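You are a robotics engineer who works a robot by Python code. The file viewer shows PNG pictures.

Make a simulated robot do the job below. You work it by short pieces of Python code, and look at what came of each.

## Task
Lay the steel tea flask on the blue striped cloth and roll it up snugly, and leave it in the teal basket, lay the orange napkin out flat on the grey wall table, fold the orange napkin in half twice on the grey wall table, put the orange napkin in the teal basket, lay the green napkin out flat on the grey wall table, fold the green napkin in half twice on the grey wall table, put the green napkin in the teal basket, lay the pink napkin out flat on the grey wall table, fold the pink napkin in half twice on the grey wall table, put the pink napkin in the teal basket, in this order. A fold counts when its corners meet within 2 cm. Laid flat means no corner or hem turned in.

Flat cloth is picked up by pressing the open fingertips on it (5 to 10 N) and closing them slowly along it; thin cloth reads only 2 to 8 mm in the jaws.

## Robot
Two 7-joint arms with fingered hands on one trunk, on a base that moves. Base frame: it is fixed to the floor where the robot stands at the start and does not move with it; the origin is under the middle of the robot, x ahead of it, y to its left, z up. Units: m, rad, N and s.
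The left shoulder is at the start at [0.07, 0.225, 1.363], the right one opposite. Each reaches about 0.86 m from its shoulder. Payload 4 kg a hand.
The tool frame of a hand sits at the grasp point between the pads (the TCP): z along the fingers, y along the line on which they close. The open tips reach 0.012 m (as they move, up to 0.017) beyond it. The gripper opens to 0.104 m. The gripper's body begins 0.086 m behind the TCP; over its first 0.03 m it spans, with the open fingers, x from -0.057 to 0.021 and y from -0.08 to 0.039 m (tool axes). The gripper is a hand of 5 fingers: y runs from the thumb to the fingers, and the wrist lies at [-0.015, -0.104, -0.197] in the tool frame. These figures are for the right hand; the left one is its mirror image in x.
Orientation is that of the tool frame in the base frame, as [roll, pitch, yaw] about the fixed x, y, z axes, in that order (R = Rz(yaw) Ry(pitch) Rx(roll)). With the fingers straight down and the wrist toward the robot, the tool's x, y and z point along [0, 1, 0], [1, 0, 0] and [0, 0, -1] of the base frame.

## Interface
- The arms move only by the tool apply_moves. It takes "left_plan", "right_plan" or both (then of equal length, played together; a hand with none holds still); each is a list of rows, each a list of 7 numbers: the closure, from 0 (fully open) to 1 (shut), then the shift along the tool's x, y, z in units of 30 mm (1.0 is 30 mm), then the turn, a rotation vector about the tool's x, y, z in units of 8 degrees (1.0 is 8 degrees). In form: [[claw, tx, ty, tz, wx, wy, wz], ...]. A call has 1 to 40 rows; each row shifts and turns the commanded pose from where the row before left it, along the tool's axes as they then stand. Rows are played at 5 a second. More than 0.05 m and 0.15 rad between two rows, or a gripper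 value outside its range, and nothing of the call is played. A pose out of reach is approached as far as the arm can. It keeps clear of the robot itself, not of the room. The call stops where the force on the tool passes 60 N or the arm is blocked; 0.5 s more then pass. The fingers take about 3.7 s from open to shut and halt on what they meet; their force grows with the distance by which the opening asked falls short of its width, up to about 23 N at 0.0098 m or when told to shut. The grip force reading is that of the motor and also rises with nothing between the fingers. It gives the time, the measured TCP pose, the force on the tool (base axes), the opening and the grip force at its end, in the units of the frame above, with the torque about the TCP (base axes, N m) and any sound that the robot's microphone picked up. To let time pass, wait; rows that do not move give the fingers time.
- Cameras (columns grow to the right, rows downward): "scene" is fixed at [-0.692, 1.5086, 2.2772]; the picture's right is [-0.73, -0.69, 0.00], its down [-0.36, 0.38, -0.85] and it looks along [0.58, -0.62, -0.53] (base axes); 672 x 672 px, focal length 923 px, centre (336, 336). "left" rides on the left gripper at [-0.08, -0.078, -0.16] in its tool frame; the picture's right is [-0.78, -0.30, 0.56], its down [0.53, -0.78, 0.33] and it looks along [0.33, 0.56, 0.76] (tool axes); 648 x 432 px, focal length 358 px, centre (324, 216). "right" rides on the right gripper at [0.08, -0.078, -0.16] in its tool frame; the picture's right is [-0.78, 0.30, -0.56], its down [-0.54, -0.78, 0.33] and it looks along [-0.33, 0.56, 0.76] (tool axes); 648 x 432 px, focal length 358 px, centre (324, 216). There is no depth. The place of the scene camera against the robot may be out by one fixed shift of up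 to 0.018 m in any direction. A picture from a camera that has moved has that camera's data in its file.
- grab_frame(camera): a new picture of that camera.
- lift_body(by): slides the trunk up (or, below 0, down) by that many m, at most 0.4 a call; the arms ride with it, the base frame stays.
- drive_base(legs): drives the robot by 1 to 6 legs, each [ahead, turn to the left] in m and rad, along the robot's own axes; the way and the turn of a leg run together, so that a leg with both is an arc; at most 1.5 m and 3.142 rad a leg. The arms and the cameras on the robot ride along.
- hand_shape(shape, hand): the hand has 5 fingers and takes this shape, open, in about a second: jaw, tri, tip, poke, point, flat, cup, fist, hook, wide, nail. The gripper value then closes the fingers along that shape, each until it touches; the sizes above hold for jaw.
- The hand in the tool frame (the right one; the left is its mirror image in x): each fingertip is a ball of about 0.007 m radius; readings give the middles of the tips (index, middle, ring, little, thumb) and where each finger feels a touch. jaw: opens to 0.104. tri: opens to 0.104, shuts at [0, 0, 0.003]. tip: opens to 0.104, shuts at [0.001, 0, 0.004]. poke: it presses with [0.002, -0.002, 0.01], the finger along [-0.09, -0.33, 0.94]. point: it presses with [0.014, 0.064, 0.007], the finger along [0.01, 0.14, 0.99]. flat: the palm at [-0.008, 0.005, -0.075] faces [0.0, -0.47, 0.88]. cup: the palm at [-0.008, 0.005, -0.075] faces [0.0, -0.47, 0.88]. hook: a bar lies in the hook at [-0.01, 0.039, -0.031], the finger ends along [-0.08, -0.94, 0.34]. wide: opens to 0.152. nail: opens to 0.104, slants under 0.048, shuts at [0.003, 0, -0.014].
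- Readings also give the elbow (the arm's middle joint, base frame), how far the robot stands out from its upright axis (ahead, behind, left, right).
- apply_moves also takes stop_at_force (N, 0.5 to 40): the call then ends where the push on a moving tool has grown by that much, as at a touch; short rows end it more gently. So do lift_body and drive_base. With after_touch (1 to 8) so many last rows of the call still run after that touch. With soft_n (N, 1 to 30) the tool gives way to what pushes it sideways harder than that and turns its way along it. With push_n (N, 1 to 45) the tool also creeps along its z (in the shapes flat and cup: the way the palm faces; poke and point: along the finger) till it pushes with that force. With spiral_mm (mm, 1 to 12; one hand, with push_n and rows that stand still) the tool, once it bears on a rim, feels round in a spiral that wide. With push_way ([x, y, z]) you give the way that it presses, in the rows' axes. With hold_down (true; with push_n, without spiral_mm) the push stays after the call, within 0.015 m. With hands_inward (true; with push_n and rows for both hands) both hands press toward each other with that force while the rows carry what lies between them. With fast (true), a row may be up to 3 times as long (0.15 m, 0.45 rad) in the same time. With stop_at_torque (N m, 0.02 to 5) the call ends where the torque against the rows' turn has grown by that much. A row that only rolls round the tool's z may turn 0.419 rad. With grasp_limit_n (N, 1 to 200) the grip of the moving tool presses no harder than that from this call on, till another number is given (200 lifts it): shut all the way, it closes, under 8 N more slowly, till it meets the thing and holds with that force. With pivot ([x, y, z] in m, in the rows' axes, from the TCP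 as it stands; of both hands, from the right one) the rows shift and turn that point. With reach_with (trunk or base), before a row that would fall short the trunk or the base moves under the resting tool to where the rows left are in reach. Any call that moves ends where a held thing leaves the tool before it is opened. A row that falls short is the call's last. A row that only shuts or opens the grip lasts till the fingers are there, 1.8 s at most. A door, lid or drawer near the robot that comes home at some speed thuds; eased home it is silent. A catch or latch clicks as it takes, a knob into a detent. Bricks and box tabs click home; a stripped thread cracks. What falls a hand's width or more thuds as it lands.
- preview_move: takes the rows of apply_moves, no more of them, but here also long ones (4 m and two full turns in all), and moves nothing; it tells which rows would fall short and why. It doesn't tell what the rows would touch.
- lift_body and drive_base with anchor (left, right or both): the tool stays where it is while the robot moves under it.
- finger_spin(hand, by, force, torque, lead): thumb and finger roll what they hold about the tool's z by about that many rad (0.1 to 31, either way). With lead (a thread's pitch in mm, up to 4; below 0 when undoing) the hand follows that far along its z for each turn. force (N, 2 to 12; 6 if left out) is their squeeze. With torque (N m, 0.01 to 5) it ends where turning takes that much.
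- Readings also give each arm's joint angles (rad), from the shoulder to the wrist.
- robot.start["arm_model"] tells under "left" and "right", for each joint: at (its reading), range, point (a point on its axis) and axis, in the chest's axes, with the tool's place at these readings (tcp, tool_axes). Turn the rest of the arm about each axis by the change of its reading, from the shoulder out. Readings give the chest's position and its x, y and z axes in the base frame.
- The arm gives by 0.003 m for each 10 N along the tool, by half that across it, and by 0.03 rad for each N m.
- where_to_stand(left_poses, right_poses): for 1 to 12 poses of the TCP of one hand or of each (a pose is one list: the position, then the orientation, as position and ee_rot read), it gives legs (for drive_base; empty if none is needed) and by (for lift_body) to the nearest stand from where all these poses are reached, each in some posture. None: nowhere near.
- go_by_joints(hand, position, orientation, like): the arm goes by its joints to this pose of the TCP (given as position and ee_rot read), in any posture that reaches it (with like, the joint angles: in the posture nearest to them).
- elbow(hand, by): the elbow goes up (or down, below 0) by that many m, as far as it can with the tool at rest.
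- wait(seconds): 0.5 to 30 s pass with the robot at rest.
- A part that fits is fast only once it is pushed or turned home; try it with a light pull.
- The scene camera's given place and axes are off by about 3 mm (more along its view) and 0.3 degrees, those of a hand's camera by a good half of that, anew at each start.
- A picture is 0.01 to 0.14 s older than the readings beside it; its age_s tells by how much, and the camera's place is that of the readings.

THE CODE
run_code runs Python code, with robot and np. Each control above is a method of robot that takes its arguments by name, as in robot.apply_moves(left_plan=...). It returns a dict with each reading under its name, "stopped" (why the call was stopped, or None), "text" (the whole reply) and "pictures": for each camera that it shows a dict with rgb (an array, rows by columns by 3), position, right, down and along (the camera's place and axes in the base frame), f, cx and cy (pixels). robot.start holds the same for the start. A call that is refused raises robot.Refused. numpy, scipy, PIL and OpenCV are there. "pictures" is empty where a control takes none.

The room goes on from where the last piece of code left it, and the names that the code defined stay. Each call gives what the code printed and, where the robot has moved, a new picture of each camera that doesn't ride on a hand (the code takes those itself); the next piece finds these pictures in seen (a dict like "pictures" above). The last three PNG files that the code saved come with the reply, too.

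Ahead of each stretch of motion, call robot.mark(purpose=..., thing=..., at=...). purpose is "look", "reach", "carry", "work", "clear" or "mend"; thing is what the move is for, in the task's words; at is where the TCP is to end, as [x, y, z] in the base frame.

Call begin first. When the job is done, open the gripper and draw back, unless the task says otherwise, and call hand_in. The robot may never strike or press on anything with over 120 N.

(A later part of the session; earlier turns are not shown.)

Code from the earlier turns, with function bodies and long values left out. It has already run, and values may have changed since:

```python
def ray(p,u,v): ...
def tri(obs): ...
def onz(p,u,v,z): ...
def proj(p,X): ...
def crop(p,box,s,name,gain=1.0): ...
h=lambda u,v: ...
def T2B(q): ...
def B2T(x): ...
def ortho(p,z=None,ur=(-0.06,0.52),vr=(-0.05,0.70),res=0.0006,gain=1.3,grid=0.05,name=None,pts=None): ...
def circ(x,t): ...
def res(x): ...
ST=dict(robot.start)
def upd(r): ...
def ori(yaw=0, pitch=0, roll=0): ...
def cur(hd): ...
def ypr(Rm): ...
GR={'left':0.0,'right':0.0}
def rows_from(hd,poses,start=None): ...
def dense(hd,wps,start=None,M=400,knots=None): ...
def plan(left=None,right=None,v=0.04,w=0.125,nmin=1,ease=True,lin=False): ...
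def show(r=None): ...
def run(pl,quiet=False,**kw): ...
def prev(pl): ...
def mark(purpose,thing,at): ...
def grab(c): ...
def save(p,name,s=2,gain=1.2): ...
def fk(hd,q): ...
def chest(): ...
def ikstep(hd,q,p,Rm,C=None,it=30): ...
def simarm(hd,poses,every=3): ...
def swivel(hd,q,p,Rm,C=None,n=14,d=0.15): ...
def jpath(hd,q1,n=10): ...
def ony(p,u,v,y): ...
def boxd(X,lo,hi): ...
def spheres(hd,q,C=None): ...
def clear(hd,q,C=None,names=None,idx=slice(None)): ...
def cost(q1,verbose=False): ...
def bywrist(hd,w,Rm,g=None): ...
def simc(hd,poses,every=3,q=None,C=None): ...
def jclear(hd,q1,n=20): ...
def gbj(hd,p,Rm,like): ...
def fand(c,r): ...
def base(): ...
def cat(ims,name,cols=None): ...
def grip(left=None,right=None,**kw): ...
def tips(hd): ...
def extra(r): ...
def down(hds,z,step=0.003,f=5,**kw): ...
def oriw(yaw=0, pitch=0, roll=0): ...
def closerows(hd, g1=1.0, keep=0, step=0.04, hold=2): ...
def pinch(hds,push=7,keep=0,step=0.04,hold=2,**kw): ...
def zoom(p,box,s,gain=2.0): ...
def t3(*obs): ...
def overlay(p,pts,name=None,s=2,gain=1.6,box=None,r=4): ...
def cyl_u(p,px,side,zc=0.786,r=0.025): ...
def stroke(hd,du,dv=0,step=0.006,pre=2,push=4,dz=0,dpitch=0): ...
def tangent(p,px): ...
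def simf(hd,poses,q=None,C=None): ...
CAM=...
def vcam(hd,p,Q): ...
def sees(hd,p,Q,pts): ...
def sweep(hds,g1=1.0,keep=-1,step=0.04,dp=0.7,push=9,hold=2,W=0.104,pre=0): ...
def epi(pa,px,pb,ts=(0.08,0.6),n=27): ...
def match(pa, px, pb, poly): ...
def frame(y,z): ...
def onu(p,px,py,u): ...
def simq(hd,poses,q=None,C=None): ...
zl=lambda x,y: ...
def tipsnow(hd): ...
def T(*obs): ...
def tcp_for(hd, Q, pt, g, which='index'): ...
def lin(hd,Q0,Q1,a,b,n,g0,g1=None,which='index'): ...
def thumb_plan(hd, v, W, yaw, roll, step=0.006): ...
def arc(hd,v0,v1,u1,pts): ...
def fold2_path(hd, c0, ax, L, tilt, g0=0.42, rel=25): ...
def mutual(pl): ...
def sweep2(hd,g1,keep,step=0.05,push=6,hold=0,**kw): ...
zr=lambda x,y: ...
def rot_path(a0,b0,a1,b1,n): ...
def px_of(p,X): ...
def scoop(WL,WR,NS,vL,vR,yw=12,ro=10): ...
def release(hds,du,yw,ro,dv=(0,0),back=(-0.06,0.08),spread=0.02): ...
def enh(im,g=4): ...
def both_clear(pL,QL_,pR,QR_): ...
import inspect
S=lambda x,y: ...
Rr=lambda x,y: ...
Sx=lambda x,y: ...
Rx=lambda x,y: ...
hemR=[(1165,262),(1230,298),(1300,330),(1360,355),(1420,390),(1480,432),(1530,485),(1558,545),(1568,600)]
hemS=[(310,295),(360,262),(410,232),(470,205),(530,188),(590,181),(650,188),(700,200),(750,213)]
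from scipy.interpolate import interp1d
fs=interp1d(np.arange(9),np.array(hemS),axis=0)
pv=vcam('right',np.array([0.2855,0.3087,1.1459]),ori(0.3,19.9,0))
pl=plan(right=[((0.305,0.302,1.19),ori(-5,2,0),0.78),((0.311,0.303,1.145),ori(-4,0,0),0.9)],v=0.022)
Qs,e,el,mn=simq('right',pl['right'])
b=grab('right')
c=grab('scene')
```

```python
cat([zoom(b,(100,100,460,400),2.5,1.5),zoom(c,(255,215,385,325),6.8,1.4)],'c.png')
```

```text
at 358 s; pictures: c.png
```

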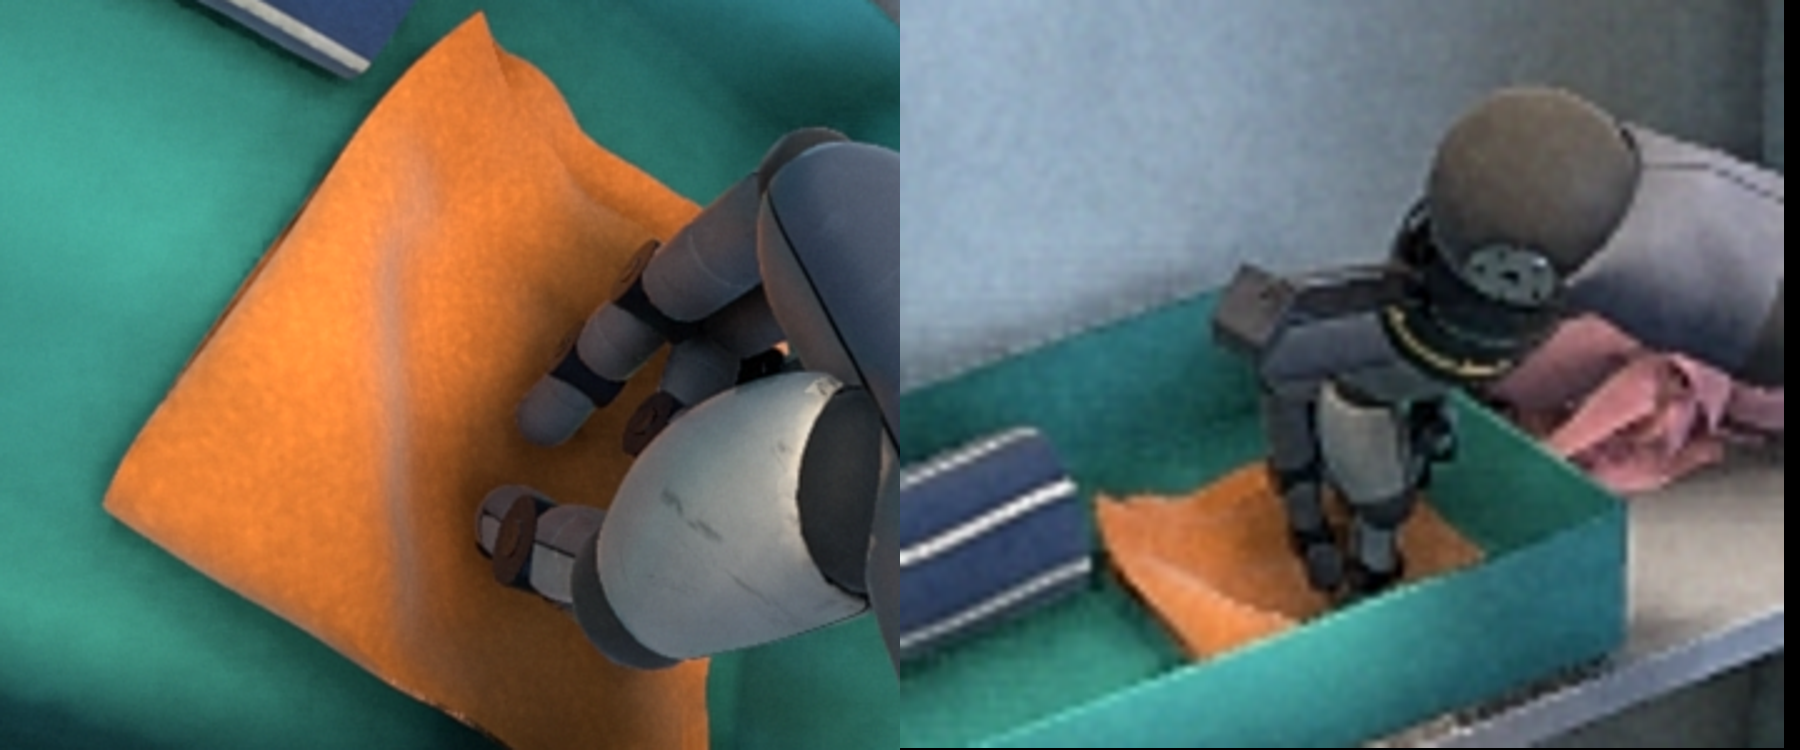

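```python
p,Q=cur('right');z=p[2]
pl=plan(right=[((0.292,0.307,z),ori(1,3,0)),((0.287,0.320,z),ori(3,3,0)),((0.287,0.342,z),ori(3,3,0))],v=0.006)
pl['right']=[(p,Q,GR['right'])]*2+pl['right']
r=run(pl,push_n=6);extra(r);print(tips('right')[[0,4]])
b=grab('right');c=grab('scene')
cat([zoom(b,(100,100,460,400),2.5,1.5),zoom(c,(255,215,385,325),6.8,1.4)],'c.png')
```

```text
left p [0.05   0.5097 0.8694] ypr [-35.9  12.  -14.1] w 0.0511 gf 0.0 F [ 0.7 -0.2 -0.2] elb [-0.294  0.806  1.05 ] q [0.122, 0.881, -0.529, 1.97, 1.07, -0.707, -0.023]
right p [0.2873 0.3401 1.1266] ypr [ 2.9  3.  -0.1] w 0.0101 gf 0.1 F [ 0.5 -1.8  5.5] elb [0.005 0.083 1.211] q [1.381, 0.15, -1.072, 1.257, 0.665, -1.511, 0.873]
stopped None clock 361.4 chest [-0.3968  0.33    1.2637]
 err right [ 0.0003 -0.0019 -0.0013] 0.2
['left_ft_torque: [-0.17, -0.01, -0.1]', 'left_shape: tip', 'left_fingertips: [[0.0, 0.0321, 0.0045], [0.0086, -0.0039, -0.0477], [0.0252, -0.0063, -0.0547], [0.0369, -0.0081, -0.0617], [0.0002, -0.0335, 0.0025]]', 'right_ft_torque: [-0.18, 0.16, -0.04]', 'right_shape: tip', 'right_fingertips: [[0.0012, 0.0115, 0.0046], [-0.0086, -0.0027, -0.0492], [-0.0241, -0.0073, -0.0575], [-0.035, -0.0076, -0.0628], [-0.0031, -0.0079, 0.0009]]']
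[[0.299  0.3419 1.1226]
 [0.2796 0.3366 1.1253]]
at 362 s; pictures: scene, c.png
```

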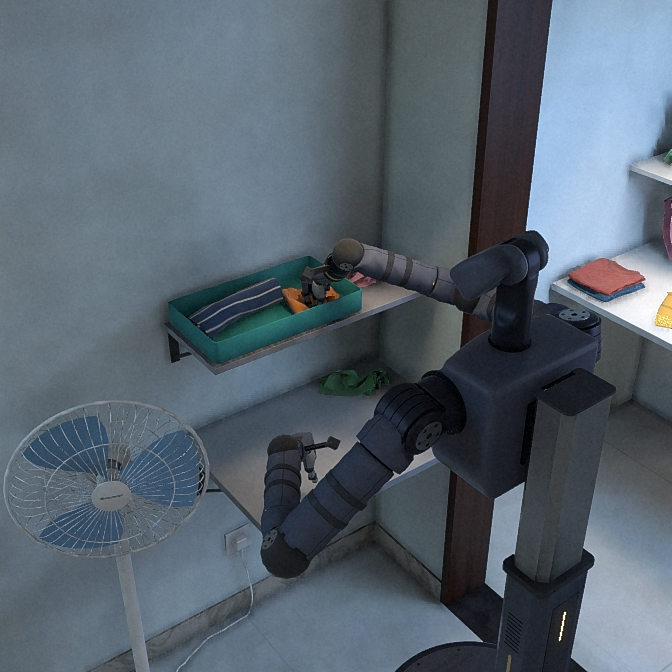

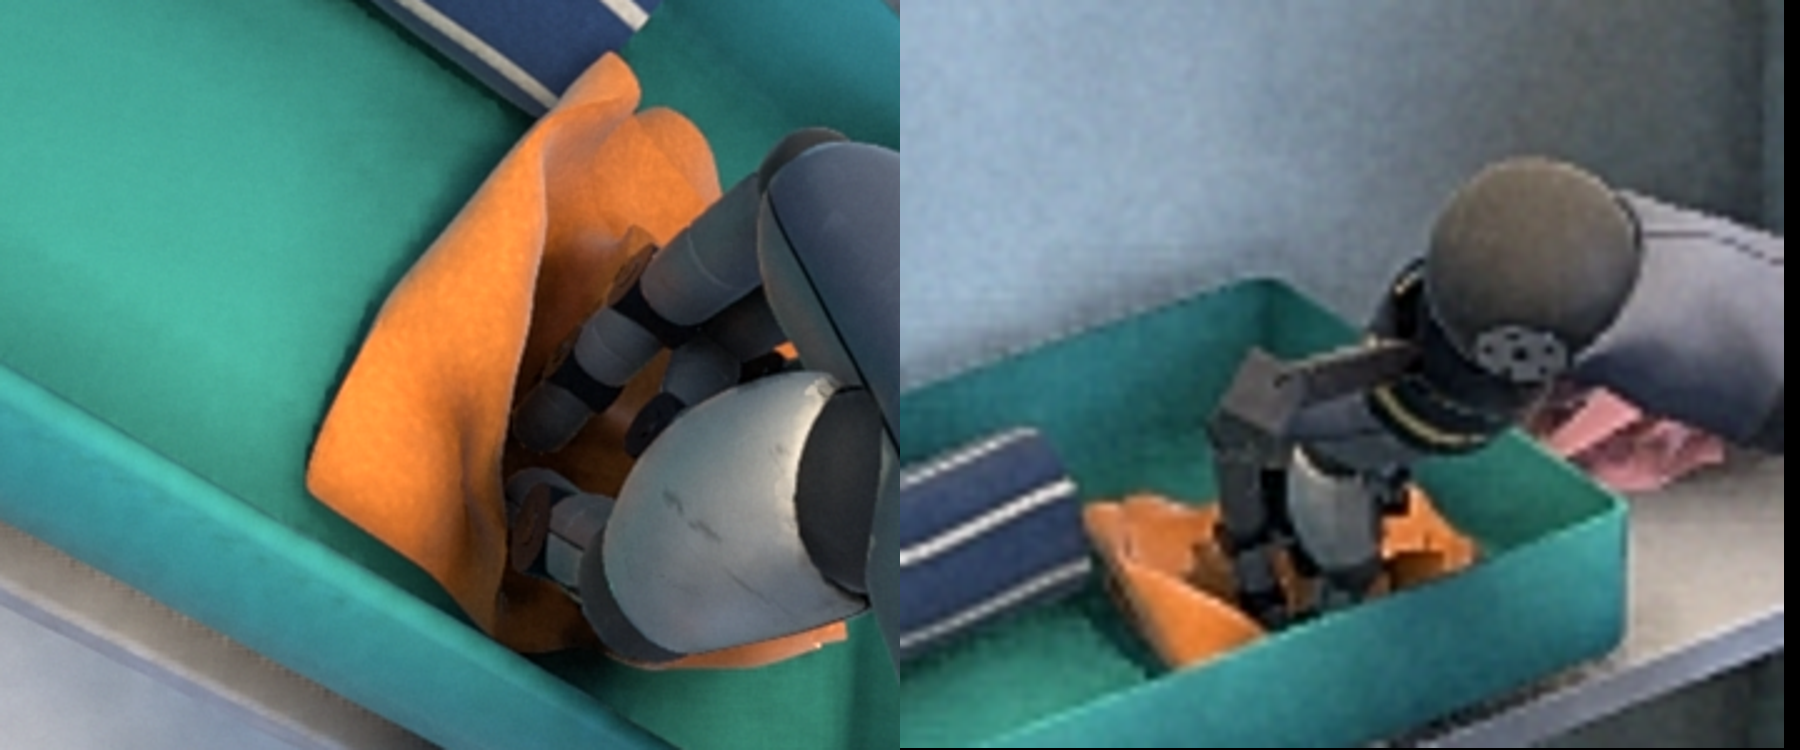

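```python
cat([zoom(c,(275,265,350,320),14,1.6)],'c.png');save(b,'b.png',2,1.5)
```

```text
at 362 s; pictures: c.png, b.png
```

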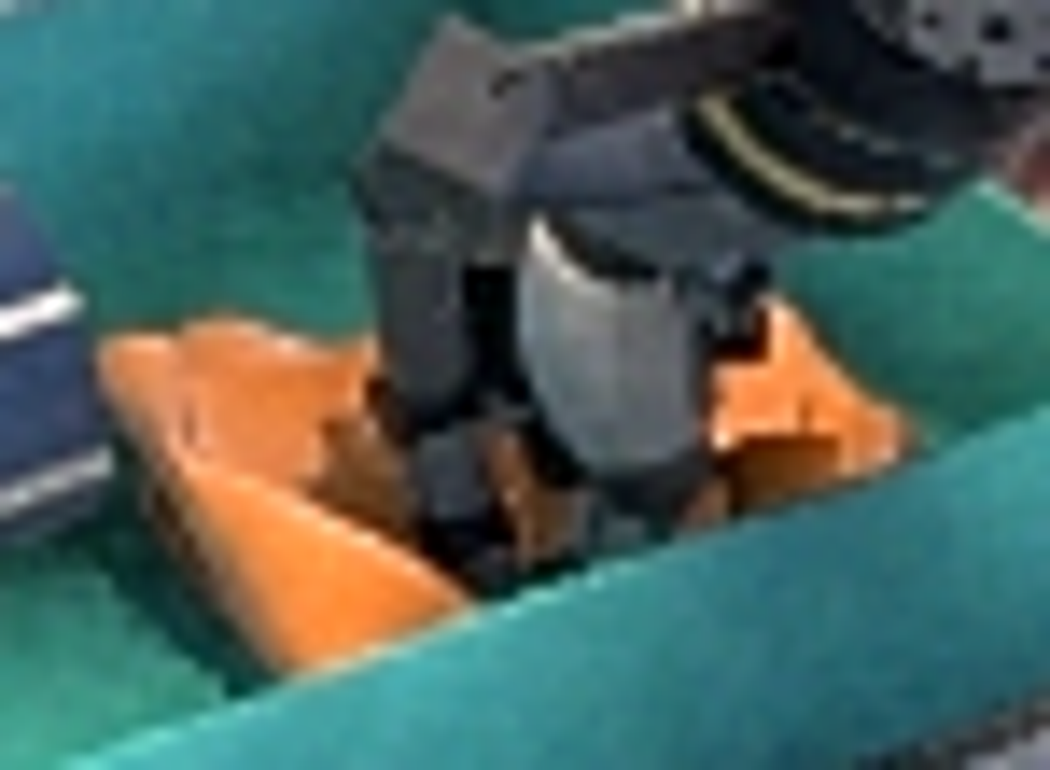

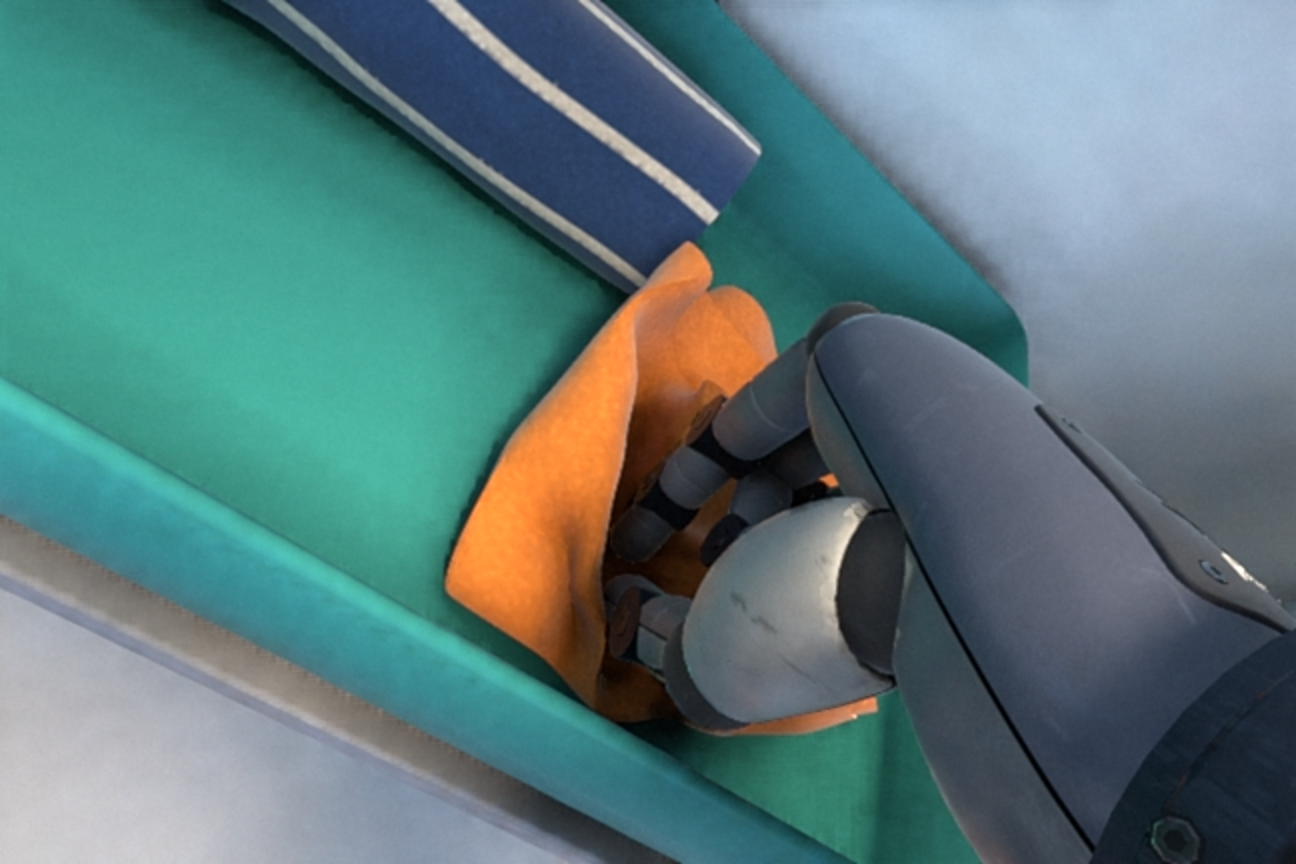

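```python
p,Q=cur('right');z=p[2]
mark('mend','orange napkin',(0.315,0.301,1.127))
pl=plan(right=[((0.289,0.320,z),ori(2,3,0)),((0.297,0.306,z),ori(0,3,0)),((0.316,0.3005,z),ori(-4,3,0))],v=0.006)
r=run(pl,push_n=6);extra(r);print(tips('right')[[0,4]])
b=grab('right');c=grab('scene')
cat([zoom(b,(100,100,460,400),2.5,1.5),zoom(c,(255,215,385,325),6.8,1.4)],'c.png')
```

```text
left p [0.0495 0.51   0.8696] ypr [-35.9  12.  -14.1] w 0.0511 gf 0.1 F [ 0.6 -0.5  0.1] elb [-0.294  0.806  1.05 ] q [0.122, 0.881, -0.529, 1.97, 1.07, -0.707, -0.023]
right p [0.3135 0.3042 1.1282] ypr [-3.8  2.6  0.4] w 0.0103 gf 0.4 F [-2.   0.7  4.9] elb [0.005 0.077 1.216] q [1.393, 0.166, -1.049, 1.161, 0.642, -1.506, 0.885]
stopped None clock 364.9 chest [-0.3975  0.3307  1.2637]
 err right [-0.0025  0.0037  0.0016] 0.6
['left_ft_torque: [-0.09, 0.0, -0.15]', 'left_shape: tip', 'left_fingertips: [[0.0, 0.0321, 0.0045], [0.0086, -0.0039, -0.0477], [0.0252, -0.0063, -0.0547], [0.0369, -0.0081, -0.0617], [0.0002, -0.0335, 0.0025]]', 'right_ft_torque: [-0.14, 0.08, -0.15]', 'right_shape: tip', 'right_fingertips: [[0.0012, 0.0115, 0.0046], [-0.0089, -0.0026, -0.048], [-0.0241, -0.0073, -0.0575], [-0.035, -0.0076, -0.0628], [0.0003, -0.0131, 0.0032]]']
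[[0.3252 0.3046 1.1241]
 [0.3006 0.3054 1.1244]]
at 365 s; pictures: scene, c.png
```

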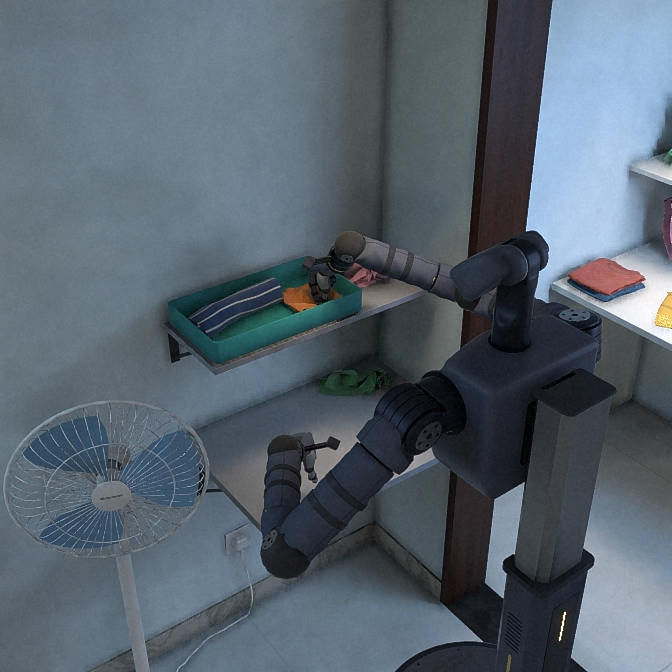

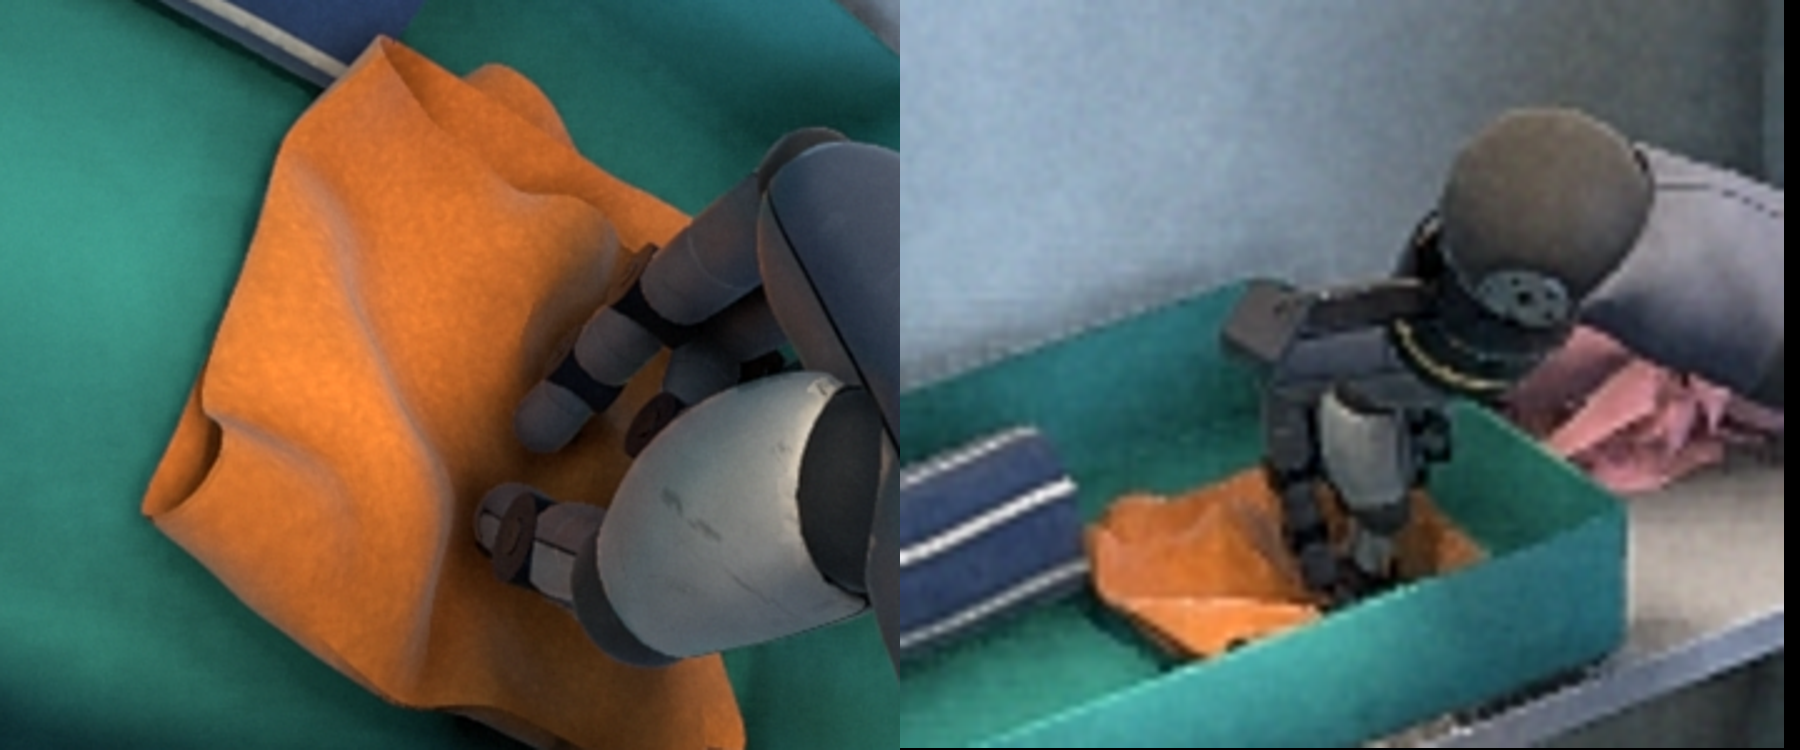

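```python
p,Q=cur('right')
mark('clear','orange napkin',(0.285,0.295,1.225))
pl=plan(right=[((0.312,0.304,1.155),ori(-5,3,0),0.85),((0.285,0.295,1.225),ori(-12,2,0),0.6)],v=0.025)
r=run(pl)
b=grab('right');c=grab('scene');O2=b
cat([zoom(b,(90,130,400,432),3,1.7),zoom(c,(275,265,350,320),12,1.6)],'c.png')
ortho(b,1.13,(0.22,0.47),(0.2,0.42),0.0003,1.8,0.02,'b.png')
```

```text
left p [0.0505 0.5101 0.8691] ypr [-35.9  11.8 -14.1] w 0.0511 gf 0.1 F [ 0.3 -0.5  0.2] elb [-0.294  0.806  1.05 ] q [0.122, 0.881, -0.529, 1.97, 1.07, -0.709, -0.023]
right p [0.2867 0.2937 1.2211] ypr [-12.    2.5   0.1] w 0.0403 gf 0.1 F [ 0.4  0.7 -0.4] elb [0.009 0.085 1.263] q [1.536, 0.141, -0.983, 1.197, 0.649, -1.759, 0.97]
stopped None clock 366.8 chest [-0.3958  0.3306  1.2637]
 err right [ 0.0017 -0.0013 -0.0039] 0.5
at 367 s; pictures: scene, c.png, b.png
```

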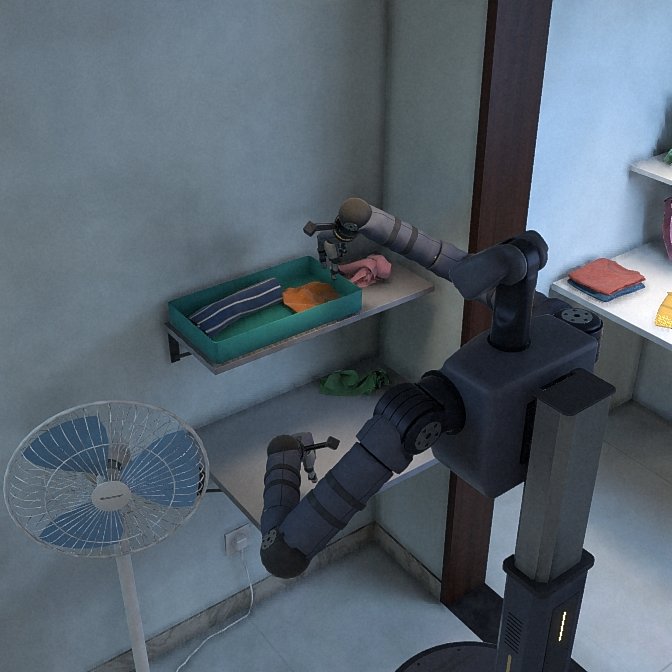

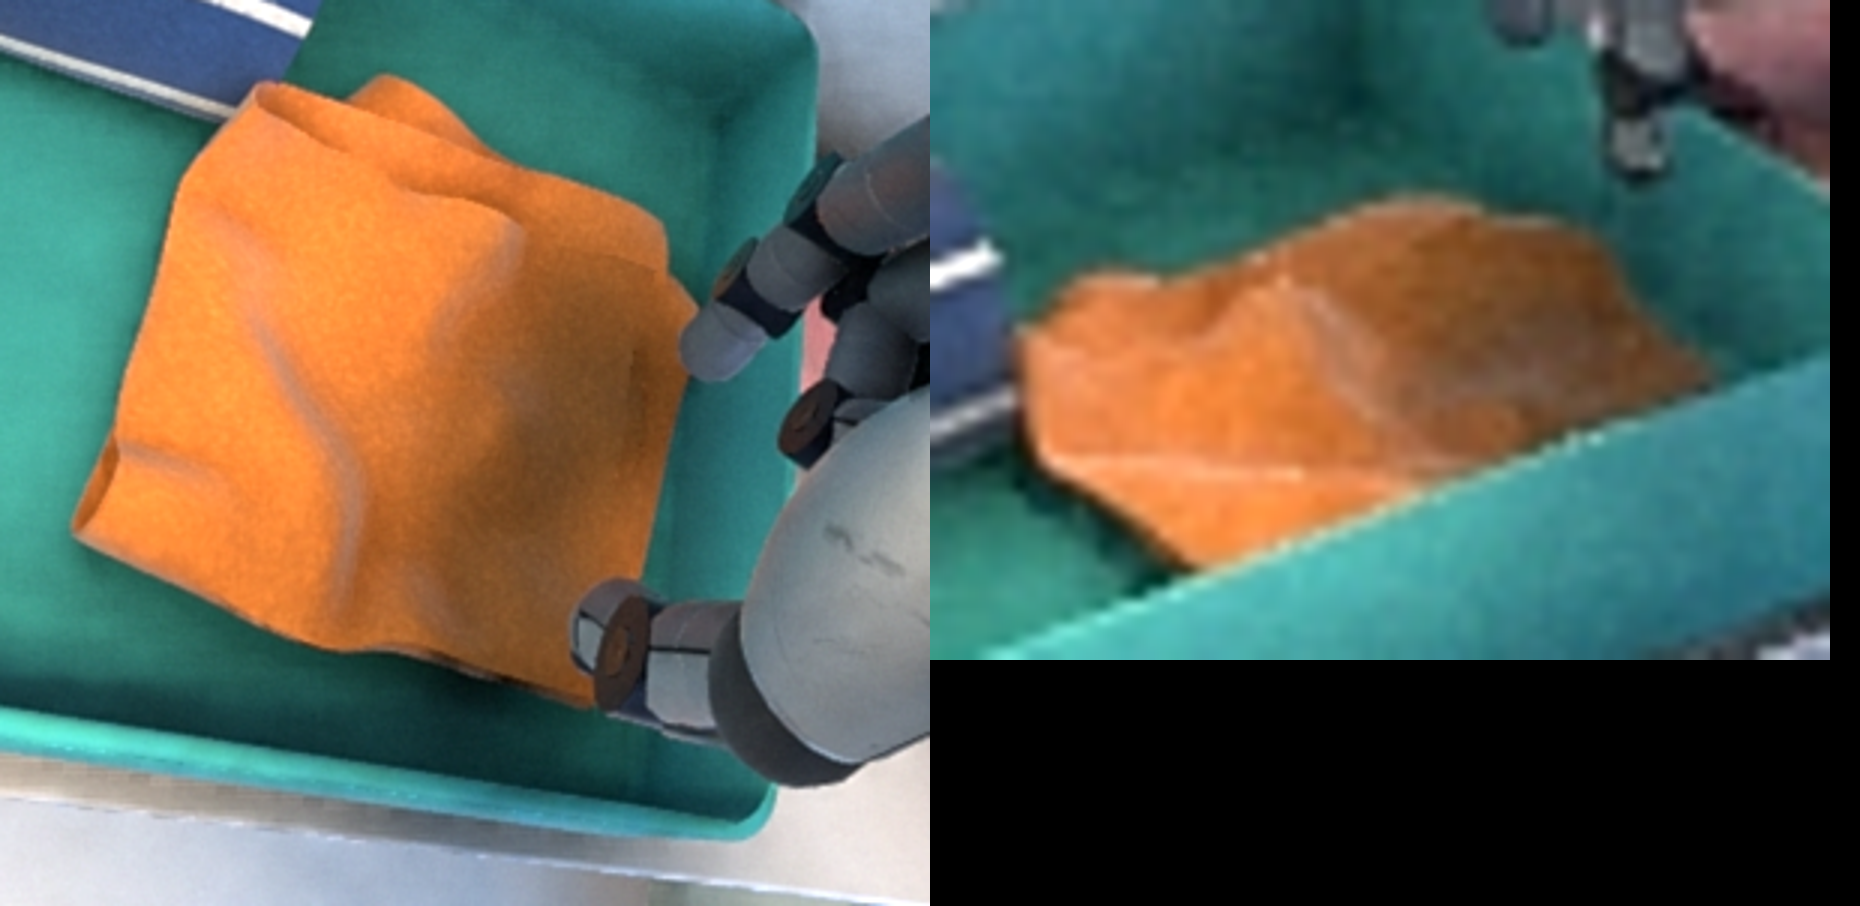

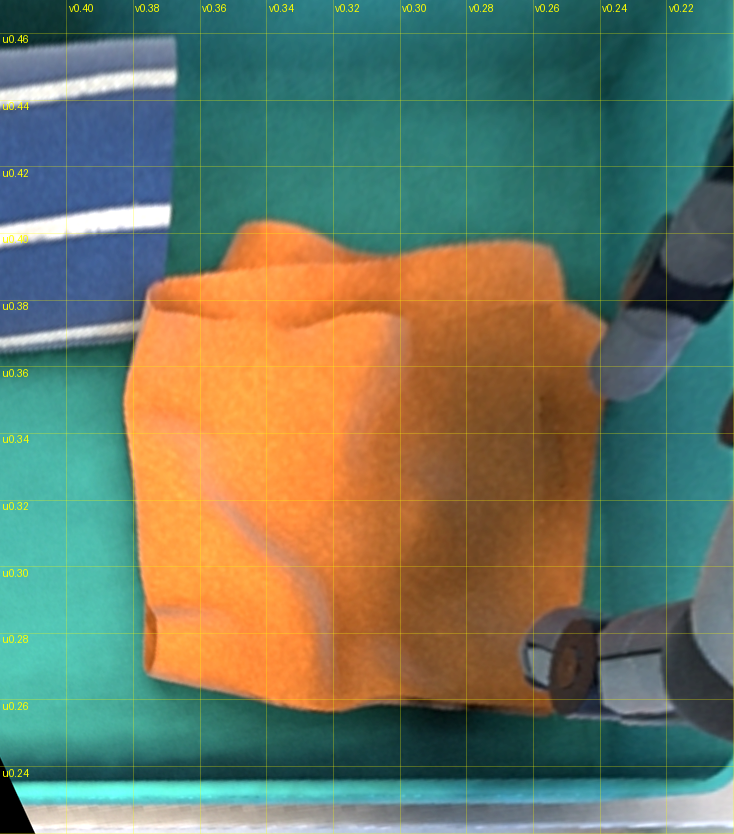

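```python
pv=vcam('right',np.array([0.3135,0.3042,1.1282]),ori(-3.8,2.6,0.4))
P_=lambda x,y:(pv,100+x/2.5,100+y/2.5);Q_=lambda x,y:(O2,90+x/3,130+y/3);S_=lambda x,y:(c,275+(x-930)/12,265+y/12)
print('farleft top',T(P_(383,38),Q_(263,83)),T(S_(1020,325),Q_(263,83)))
print('bump',T(P_(495,65),Q_(385,75)),T(S_(1095,272),Q_(385,75)))
print('closed corner',T(P_(143,513),Q_(73,530)))
print('notch',T(P_(465,78),Q_(347,99)),T(P_(580,155),Q_(505,157)))
print('C wrinkle',T(P_(610,225),Q_(518,225)),T(S_(1285,280),Q_(518,225)))
print('B corner',T(S_(1475,203),Q_(660,220)))
print('right curl',T(S_(1600,235),Q_(697,310)))
cat([zoom(O2,(240,170,340,290),7,2.4),zoom(c,(305,275,345,305),24,1.8)],'c.png')
```

```text
farleft top (array([0.3725, 0.3757, 1.1476]), array([0.0001, 0.0001])) (array([0.3652, 0.3764, 1.1588]), array([0.0001, 0.0001]))
bump (array([0.3987, 0.3482, 1.1355]), array([0.0003, 0.0003])) (array([0.3806, 0.3503, 1.1571]), array([0.0022, 0.0022]))
closed corner (array([0.2548, 0.38  , 1.2001]), array([0.0001, 0.0001]))
notch (array([0.3811, 0.3559, 1.1432]), array([0.0001, 0.0001])) (array([0.3987, 0.311 , 1.1255]), array([0.0042, 0.0042]))
C wrinkle (array([0.3707, 0.3058, 1.1389]), array([0.0027, 0.0027])) (array([0.3653, 0.308 , 1.1472]), array([0.002, 0.002]))
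B corner (array([0.3875, 0.2543, 1.1382]), array([0.0067, 0.0067]))
right curl (array([0.3702, 0.2325, 1.1298]), array([0.0059, 0.0059]))
at 367 s; pictures: c.png
```

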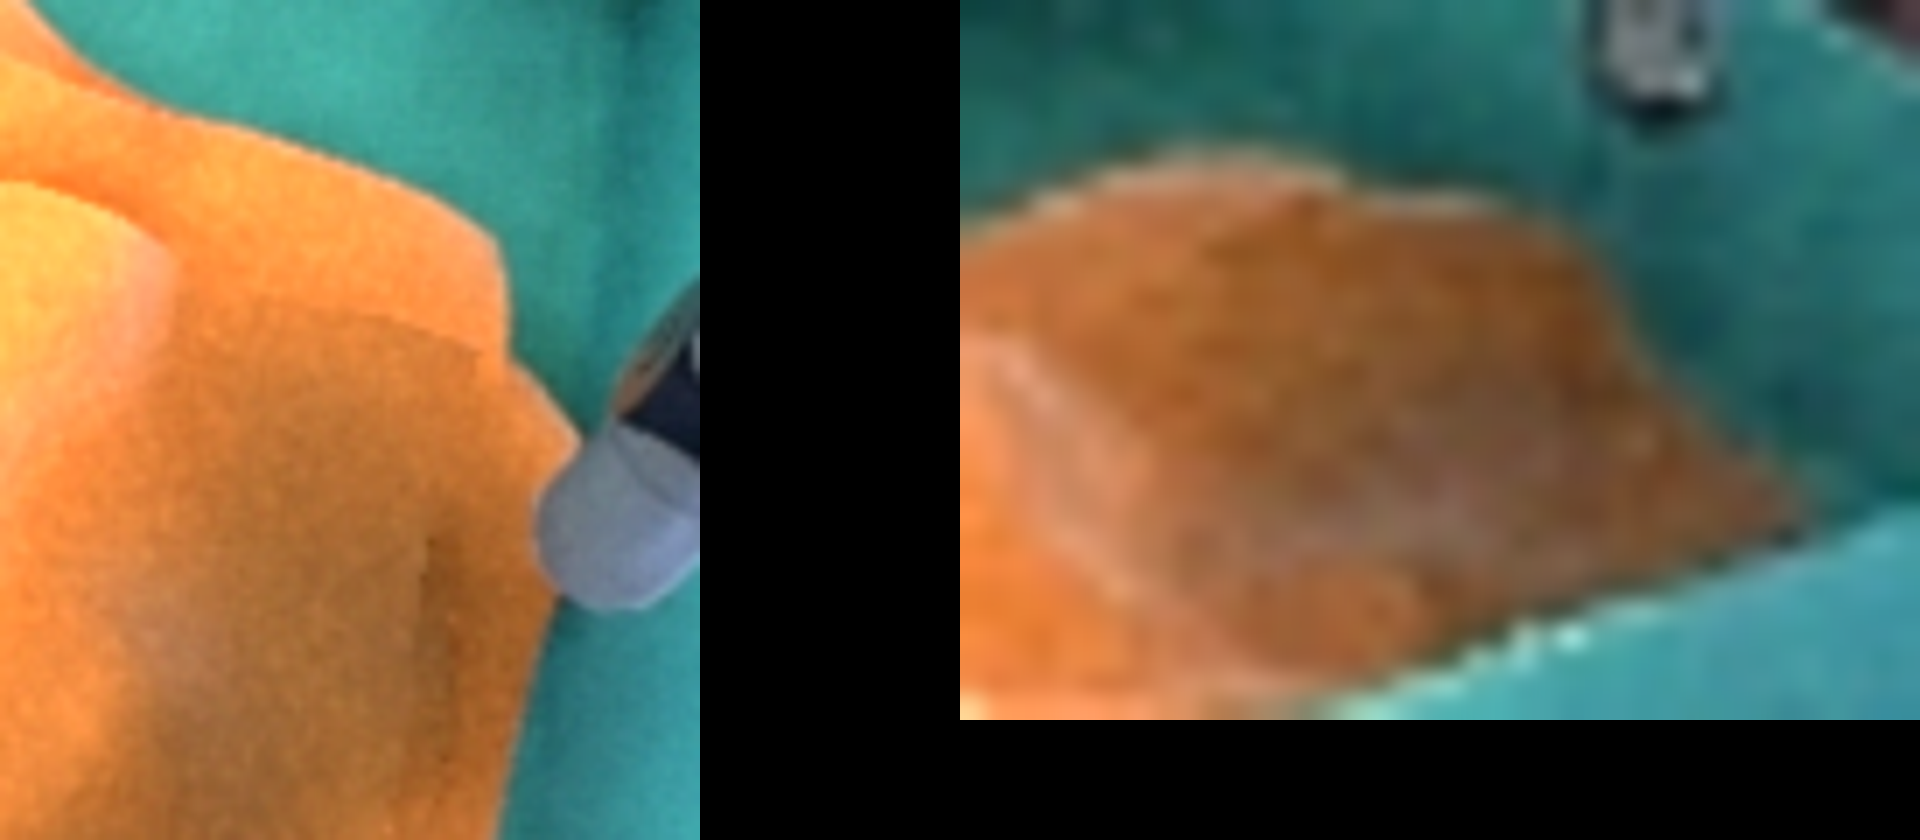

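```python
def toolpt(hd,x,y,xp=0.0):
    c0,a_,b_,d_=[np.array(k) for k in CAM[hd]]
    r_=d_+a_*(x-324)/358.4+b_*(y-216)/358.4;s=(xp-c0[0])/r_[0];return (c0+s*r_).round(4)
# g=0.6 picture O2 (3x zoom from 90,130)
for nm,(x,y),xp in [('tip',(712,348),0),('distal base',(757,296),0.001),('DIP disk',(735,268),0.009),('PIP disk',(815,188),0.01),('mid',(800,250),0.002)]:
    print(nm,toolpt('right',90+x/3,130+y/3,xp))
print(robot.start['arm_model']['right']['range'], base(), chest()[0])
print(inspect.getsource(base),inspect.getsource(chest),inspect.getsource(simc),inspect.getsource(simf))
```

```text
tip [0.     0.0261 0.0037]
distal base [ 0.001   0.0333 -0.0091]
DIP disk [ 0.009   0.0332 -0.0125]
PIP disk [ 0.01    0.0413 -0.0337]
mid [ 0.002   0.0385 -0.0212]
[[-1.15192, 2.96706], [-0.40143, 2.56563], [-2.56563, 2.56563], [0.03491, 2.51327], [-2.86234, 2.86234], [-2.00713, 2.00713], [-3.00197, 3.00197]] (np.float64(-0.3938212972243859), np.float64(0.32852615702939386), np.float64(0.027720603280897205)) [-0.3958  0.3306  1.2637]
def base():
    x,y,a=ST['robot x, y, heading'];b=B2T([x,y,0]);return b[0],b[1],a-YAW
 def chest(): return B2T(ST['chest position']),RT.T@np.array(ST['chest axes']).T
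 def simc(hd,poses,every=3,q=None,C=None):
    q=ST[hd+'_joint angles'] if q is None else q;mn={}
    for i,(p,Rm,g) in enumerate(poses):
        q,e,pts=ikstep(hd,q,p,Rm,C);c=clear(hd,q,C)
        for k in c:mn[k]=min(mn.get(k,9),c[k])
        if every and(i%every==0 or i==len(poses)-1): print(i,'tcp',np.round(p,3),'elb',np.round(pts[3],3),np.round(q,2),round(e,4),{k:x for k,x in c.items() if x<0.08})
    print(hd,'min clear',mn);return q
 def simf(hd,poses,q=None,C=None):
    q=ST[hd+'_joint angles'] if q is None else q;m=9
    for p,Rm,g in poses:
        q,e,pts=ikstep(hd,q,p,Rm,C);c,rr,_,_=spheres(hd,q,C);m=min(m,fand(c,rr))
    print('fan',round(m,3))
at 367 s; pictures: none, as the robot has not moved
```

```python
cp,cR=chest()
for d in (0.10,0.12,0.14):
    C=(cp+[d,0,0],cR);q=np.array(ST['right_joint angles']);p,Q=cur('right')
    for s in np.linspace(0.1,1,10): q,e,pts=ikstep('right',q,p,Q,(cp+[d*s,0,0],cR))
    print(d,'after drive',q.round(2),pts[3].round(3),clear('right',q,C))
    Q1=ori(0,-18,-14);Q2=ori(0,-28,-16)
    seq=lin('right',Q,Q1,tips('right')[0],(0.404,0.285,1.17),5,0.6,0.35)+lin('right',Q1,Q1,(0.404,0.285,1.17),(0.404,0.285,1.1225),4,0.35)+lin('right',Q1,Q2,(0.404,0.285,1.1225),(0.368,0.283,1.1225),4,0.35,0.6)+lin('right',Q2,Q2,(0.368,0.283,1.1225),(0.368,0.28,1.15),3,0.6)
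    Qs,e,el,mn=simq('right',seq,q,C);print(e,el,mn,Qs[[4,8,12,15]].round(2))
    ql=np.array(ST['left_joint angles']);print('left',clear('left',ql,C),fand(*spheres('left',ql,C)[:2]))
```

```text
0.1 after drive [ 1.47  0.23 -0.96  1.62  0.71 -2.01  1.17] [0.098 0.054 1.243] {'wall': 0.029, 'back': 0.103, 'shelf': 0.097, 'basket': 0.035, 'table': 0.428, 'fan': 0.387}
0.00017469891155872527 [0.0946 0.1697 1.298 ] {'wall': 0.038, 'back': 0.003, 'shelf': -0.011, 'basket': -0.04, 'table': 0.339, 'fan': 0.341} [[ 1.64 -0.04 -1.08  0.71  0.82 -1.82  0.56]
 [ 1.54 -0.01 -1.1   0.8   0.8  -1.79  0.62]
 [ 1.59 -0.1  -1.09  0.59  0.85 -1.88  0.54]
 [ 1.64 -0.11 -1.08  0.54  0.86 -1.9   0.51]]
left {'wall': 0.496, 'back': 0.234, 'shelf': 0.111, 'basket': 0.132, 'table': 0.086, 'fan': 0.042} 0.06780306404090074
0.12 after drive [ 1.52  0.28 -1.03  1.69  0.81 -2.01  1.27] [0.116 0.04  1.258] {'wall': 0.015, 'back': 0.103, 'shelf': 0.097, 'basket': 0.035, 'table': 0.443, 'fan': 0.387}
0.00017202090149097914 [0.1198 0.1395 1.2909] {'wall': 0.023, 'back': 0.003, 'shelf': -0.011, 'basket': -0.04, 'table': 0.339, 'fan': 0.341} [[ 1.64  0.03 -1.15  0.88  0.92 -1.86  0.67]
 [ 1.55  0.06 -1.18  0.96  0.9  -1.82  0.72]
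 [ 1.58 -0.01 -1.17  0.79  0.96 -1.93  0.66]
 [ 1.63 -0.02 -1.16  0.76  0.97 -1.95  0.63]]
left {'wall': 0.496, 'back': 0.214, 'shelf': 0.096, 'basket': 0.118, 'table': 0.086, 'fan': 0.03} 0.06017222242788438
0.14 after drive [ 1.57  0.32 -1.1   1.77  0.9  -2.01  1.36] [0.133 0.028 1.272] {'wall': 0.003, 'back': 0.103, 'shelf': 0.097, 'basket': 0.035, 'table': 0.447, 'fan': 0.387}
0.00017607253914509266 [0.1413 0.1171 1.2903] {'wall': 0.011, 'back': 0.003, 'shelf': -0.011, 'basket': -0.04, 'table': 0.339, 'fan': 0.341} [[ 1.65  0.09 -1.21  1.02  1.01 -1.89  0.76]
 [ 1.56  0.12 -1.24  1.09  0.99 -1.84  0.81]
 [ 1.58  0.06 -1.23  0.95  1.06 -1.95  0.76]
 [ 1.63  0.05 -1.22  0.92  1.07 -1.98  0.74]]
left {'wall': 0.496, 'back': 0.194, 'shelf': 0.082, 'basket': 0.1, 'table': 0.086, 'fan': 0.02} 0.04829348321684529
at 367 s; pictures: none, as the robot has not moved
```

```python
mark('mend','orange napkin',(0.382,0.296,1.221))
r=upd(robot.drive_base(legs=[[0.095,0]]));show();print(base(),tips('right')[[0,4]])
b=grab('right');c=grab('scene');a=grab('left');O3=b
save(b,'b.png',2,1.6);save(a,'a.png',2,1.6)
```

```text
left p [0.1454 0.512  0.8695] ypr [-36.   12.  -14.1] w 0.0513 gf 0.0 F [ 0.5 -0.4 -1. ] elb [-0.198  0.809  1.05 ] q [0.122, 0.881, -0.529, 1.97, 1.072, -0.709, -0.023]
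right p [0.3812 0.2955 1.221 ] ypr [-12.4   2.3  -0.1] w 0.0403 gf 0.0 F [-0.6 -1.2 -0.8] elb [0.105 0.089 1.264] q [1.538, 0.138, -0.984, 1.189, 0.648, -1.765, 0.972]
stopped None clock 368.5 chest [-0.3018  0.3328  1.2637]
(np.float64(-0.3003675301769711), np.float64(0.3312998593651775), np.float64(0.024720603280897202)) [[0.4073 0.2893 1.2185]
 [0.3532 0.3018 1.2167]]
at 368 s; pictures: scene, b.png, a.png
```

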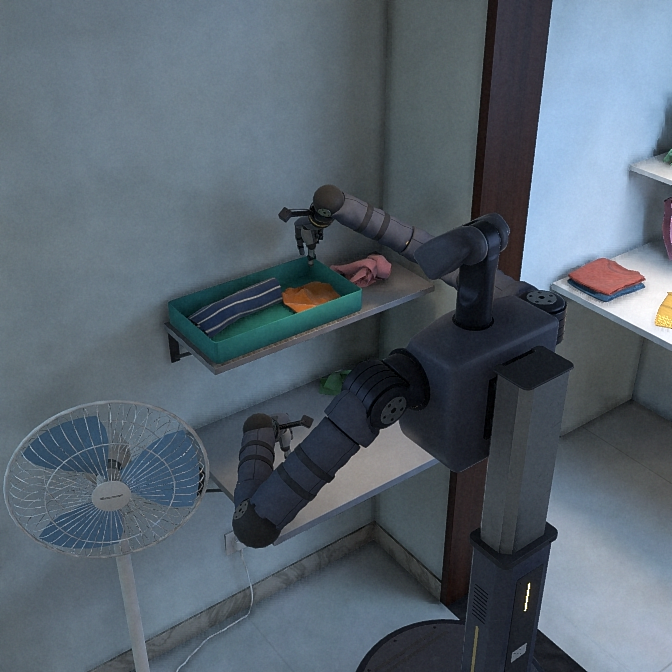

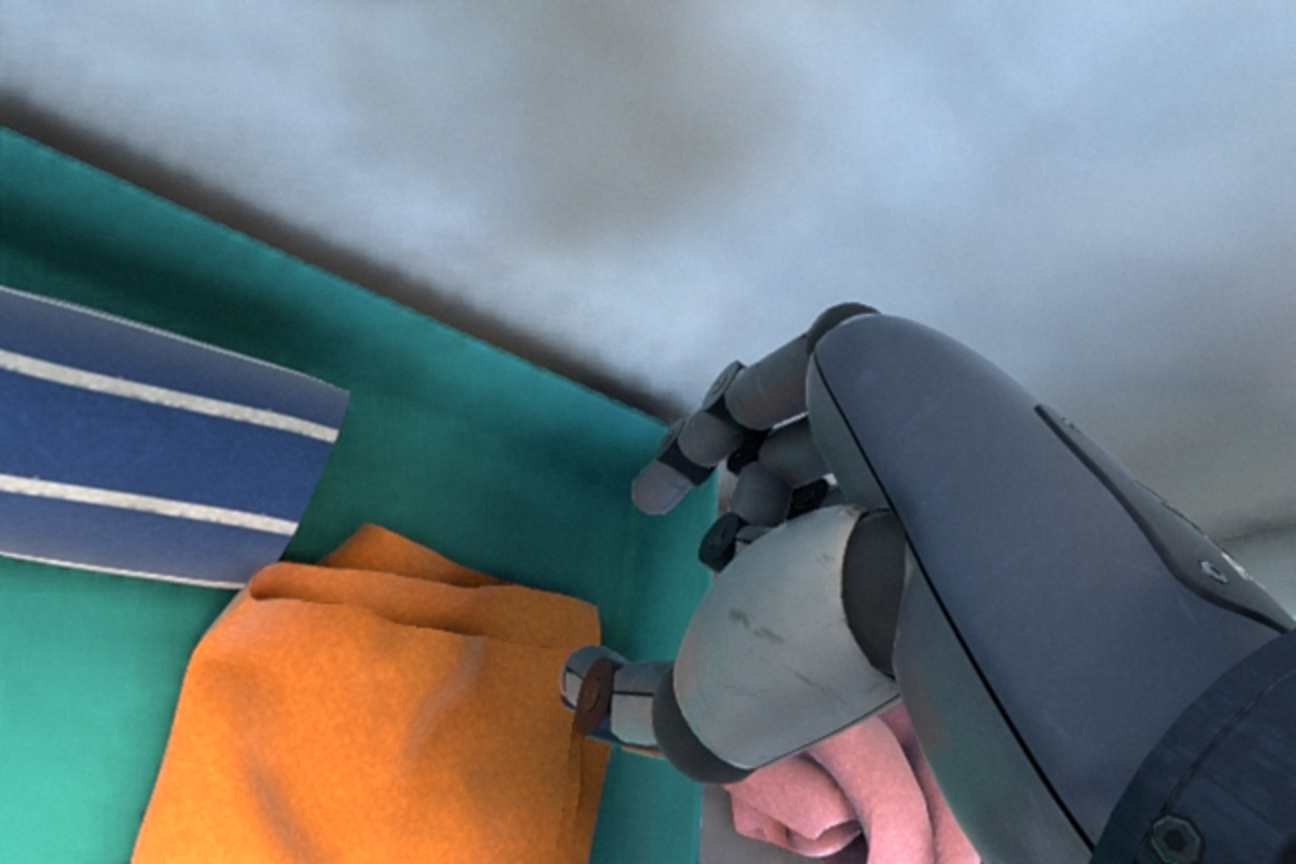

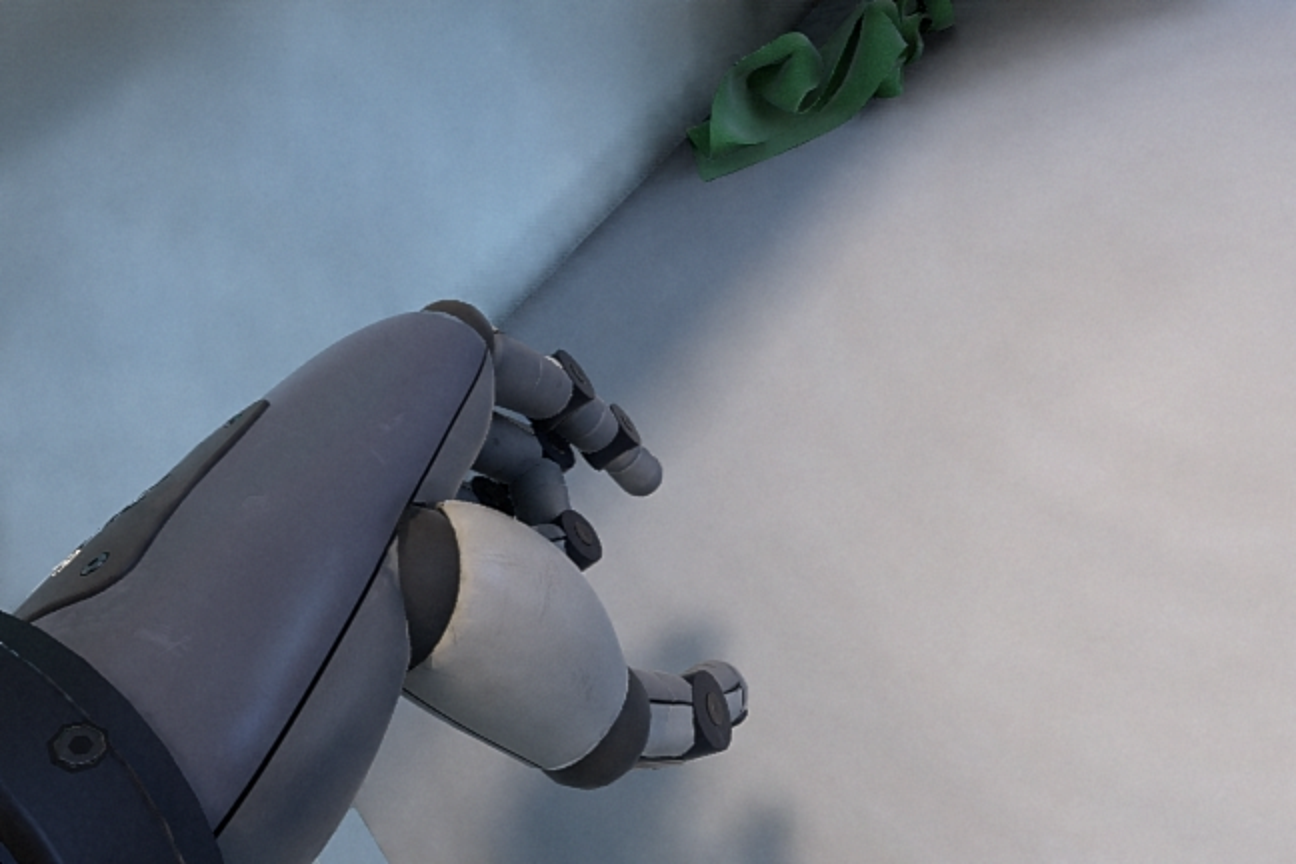

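```python
Q_=lambda x,y:(O2,90+x/3,130+y/3);N_=lambda x,y:(O3,x/2,y/2)
print('B corner',T(Q_(660,219),N_(597,605)))
print('bump',T(Q_(385,75),N_(370,524)))
print('notch L',T(Q_(347,99),N_(315,565)),'notch R',T(Q_(505,157),N_(510,585)))
print('farleft',T(Q_(263,83),N_(275,563)))
print('C wrinkle',T(Q_(515,220),N_(485,638)))
print('C side mark',T(Q_(637,347),N_(583,735)))
cat([zoom(O3,(150,250,330,400),6,2.6)],'b.png')
```

```text
B corner (array([0.3965, 0.2557, 1.131 ]), array([0.0006, 0.0006]))
bump (array([0.4011, 0.3474, 1.132 ]), array([0.0002, 0.0002]))
notch L (array([0.3791, 0.3591, 1.146 ]), array([0.0026, 0.0026])) notch R (array([0.3886, 0.3052, 1.1427]), array([0.0072, 0.0072]))
farleft (array([0.3782, 0.3735, 1.1393]), array([0.0016, 0.0016]))
C wrinkle (array([0.3722, 0.3021, 1.1367]), array([0.0016, 0.0016]))
C side mark (array([0.3471, 0.2611, 1.1411]), array([0.0018, 0.0018]))
at 368 s; pictures: b.png
```

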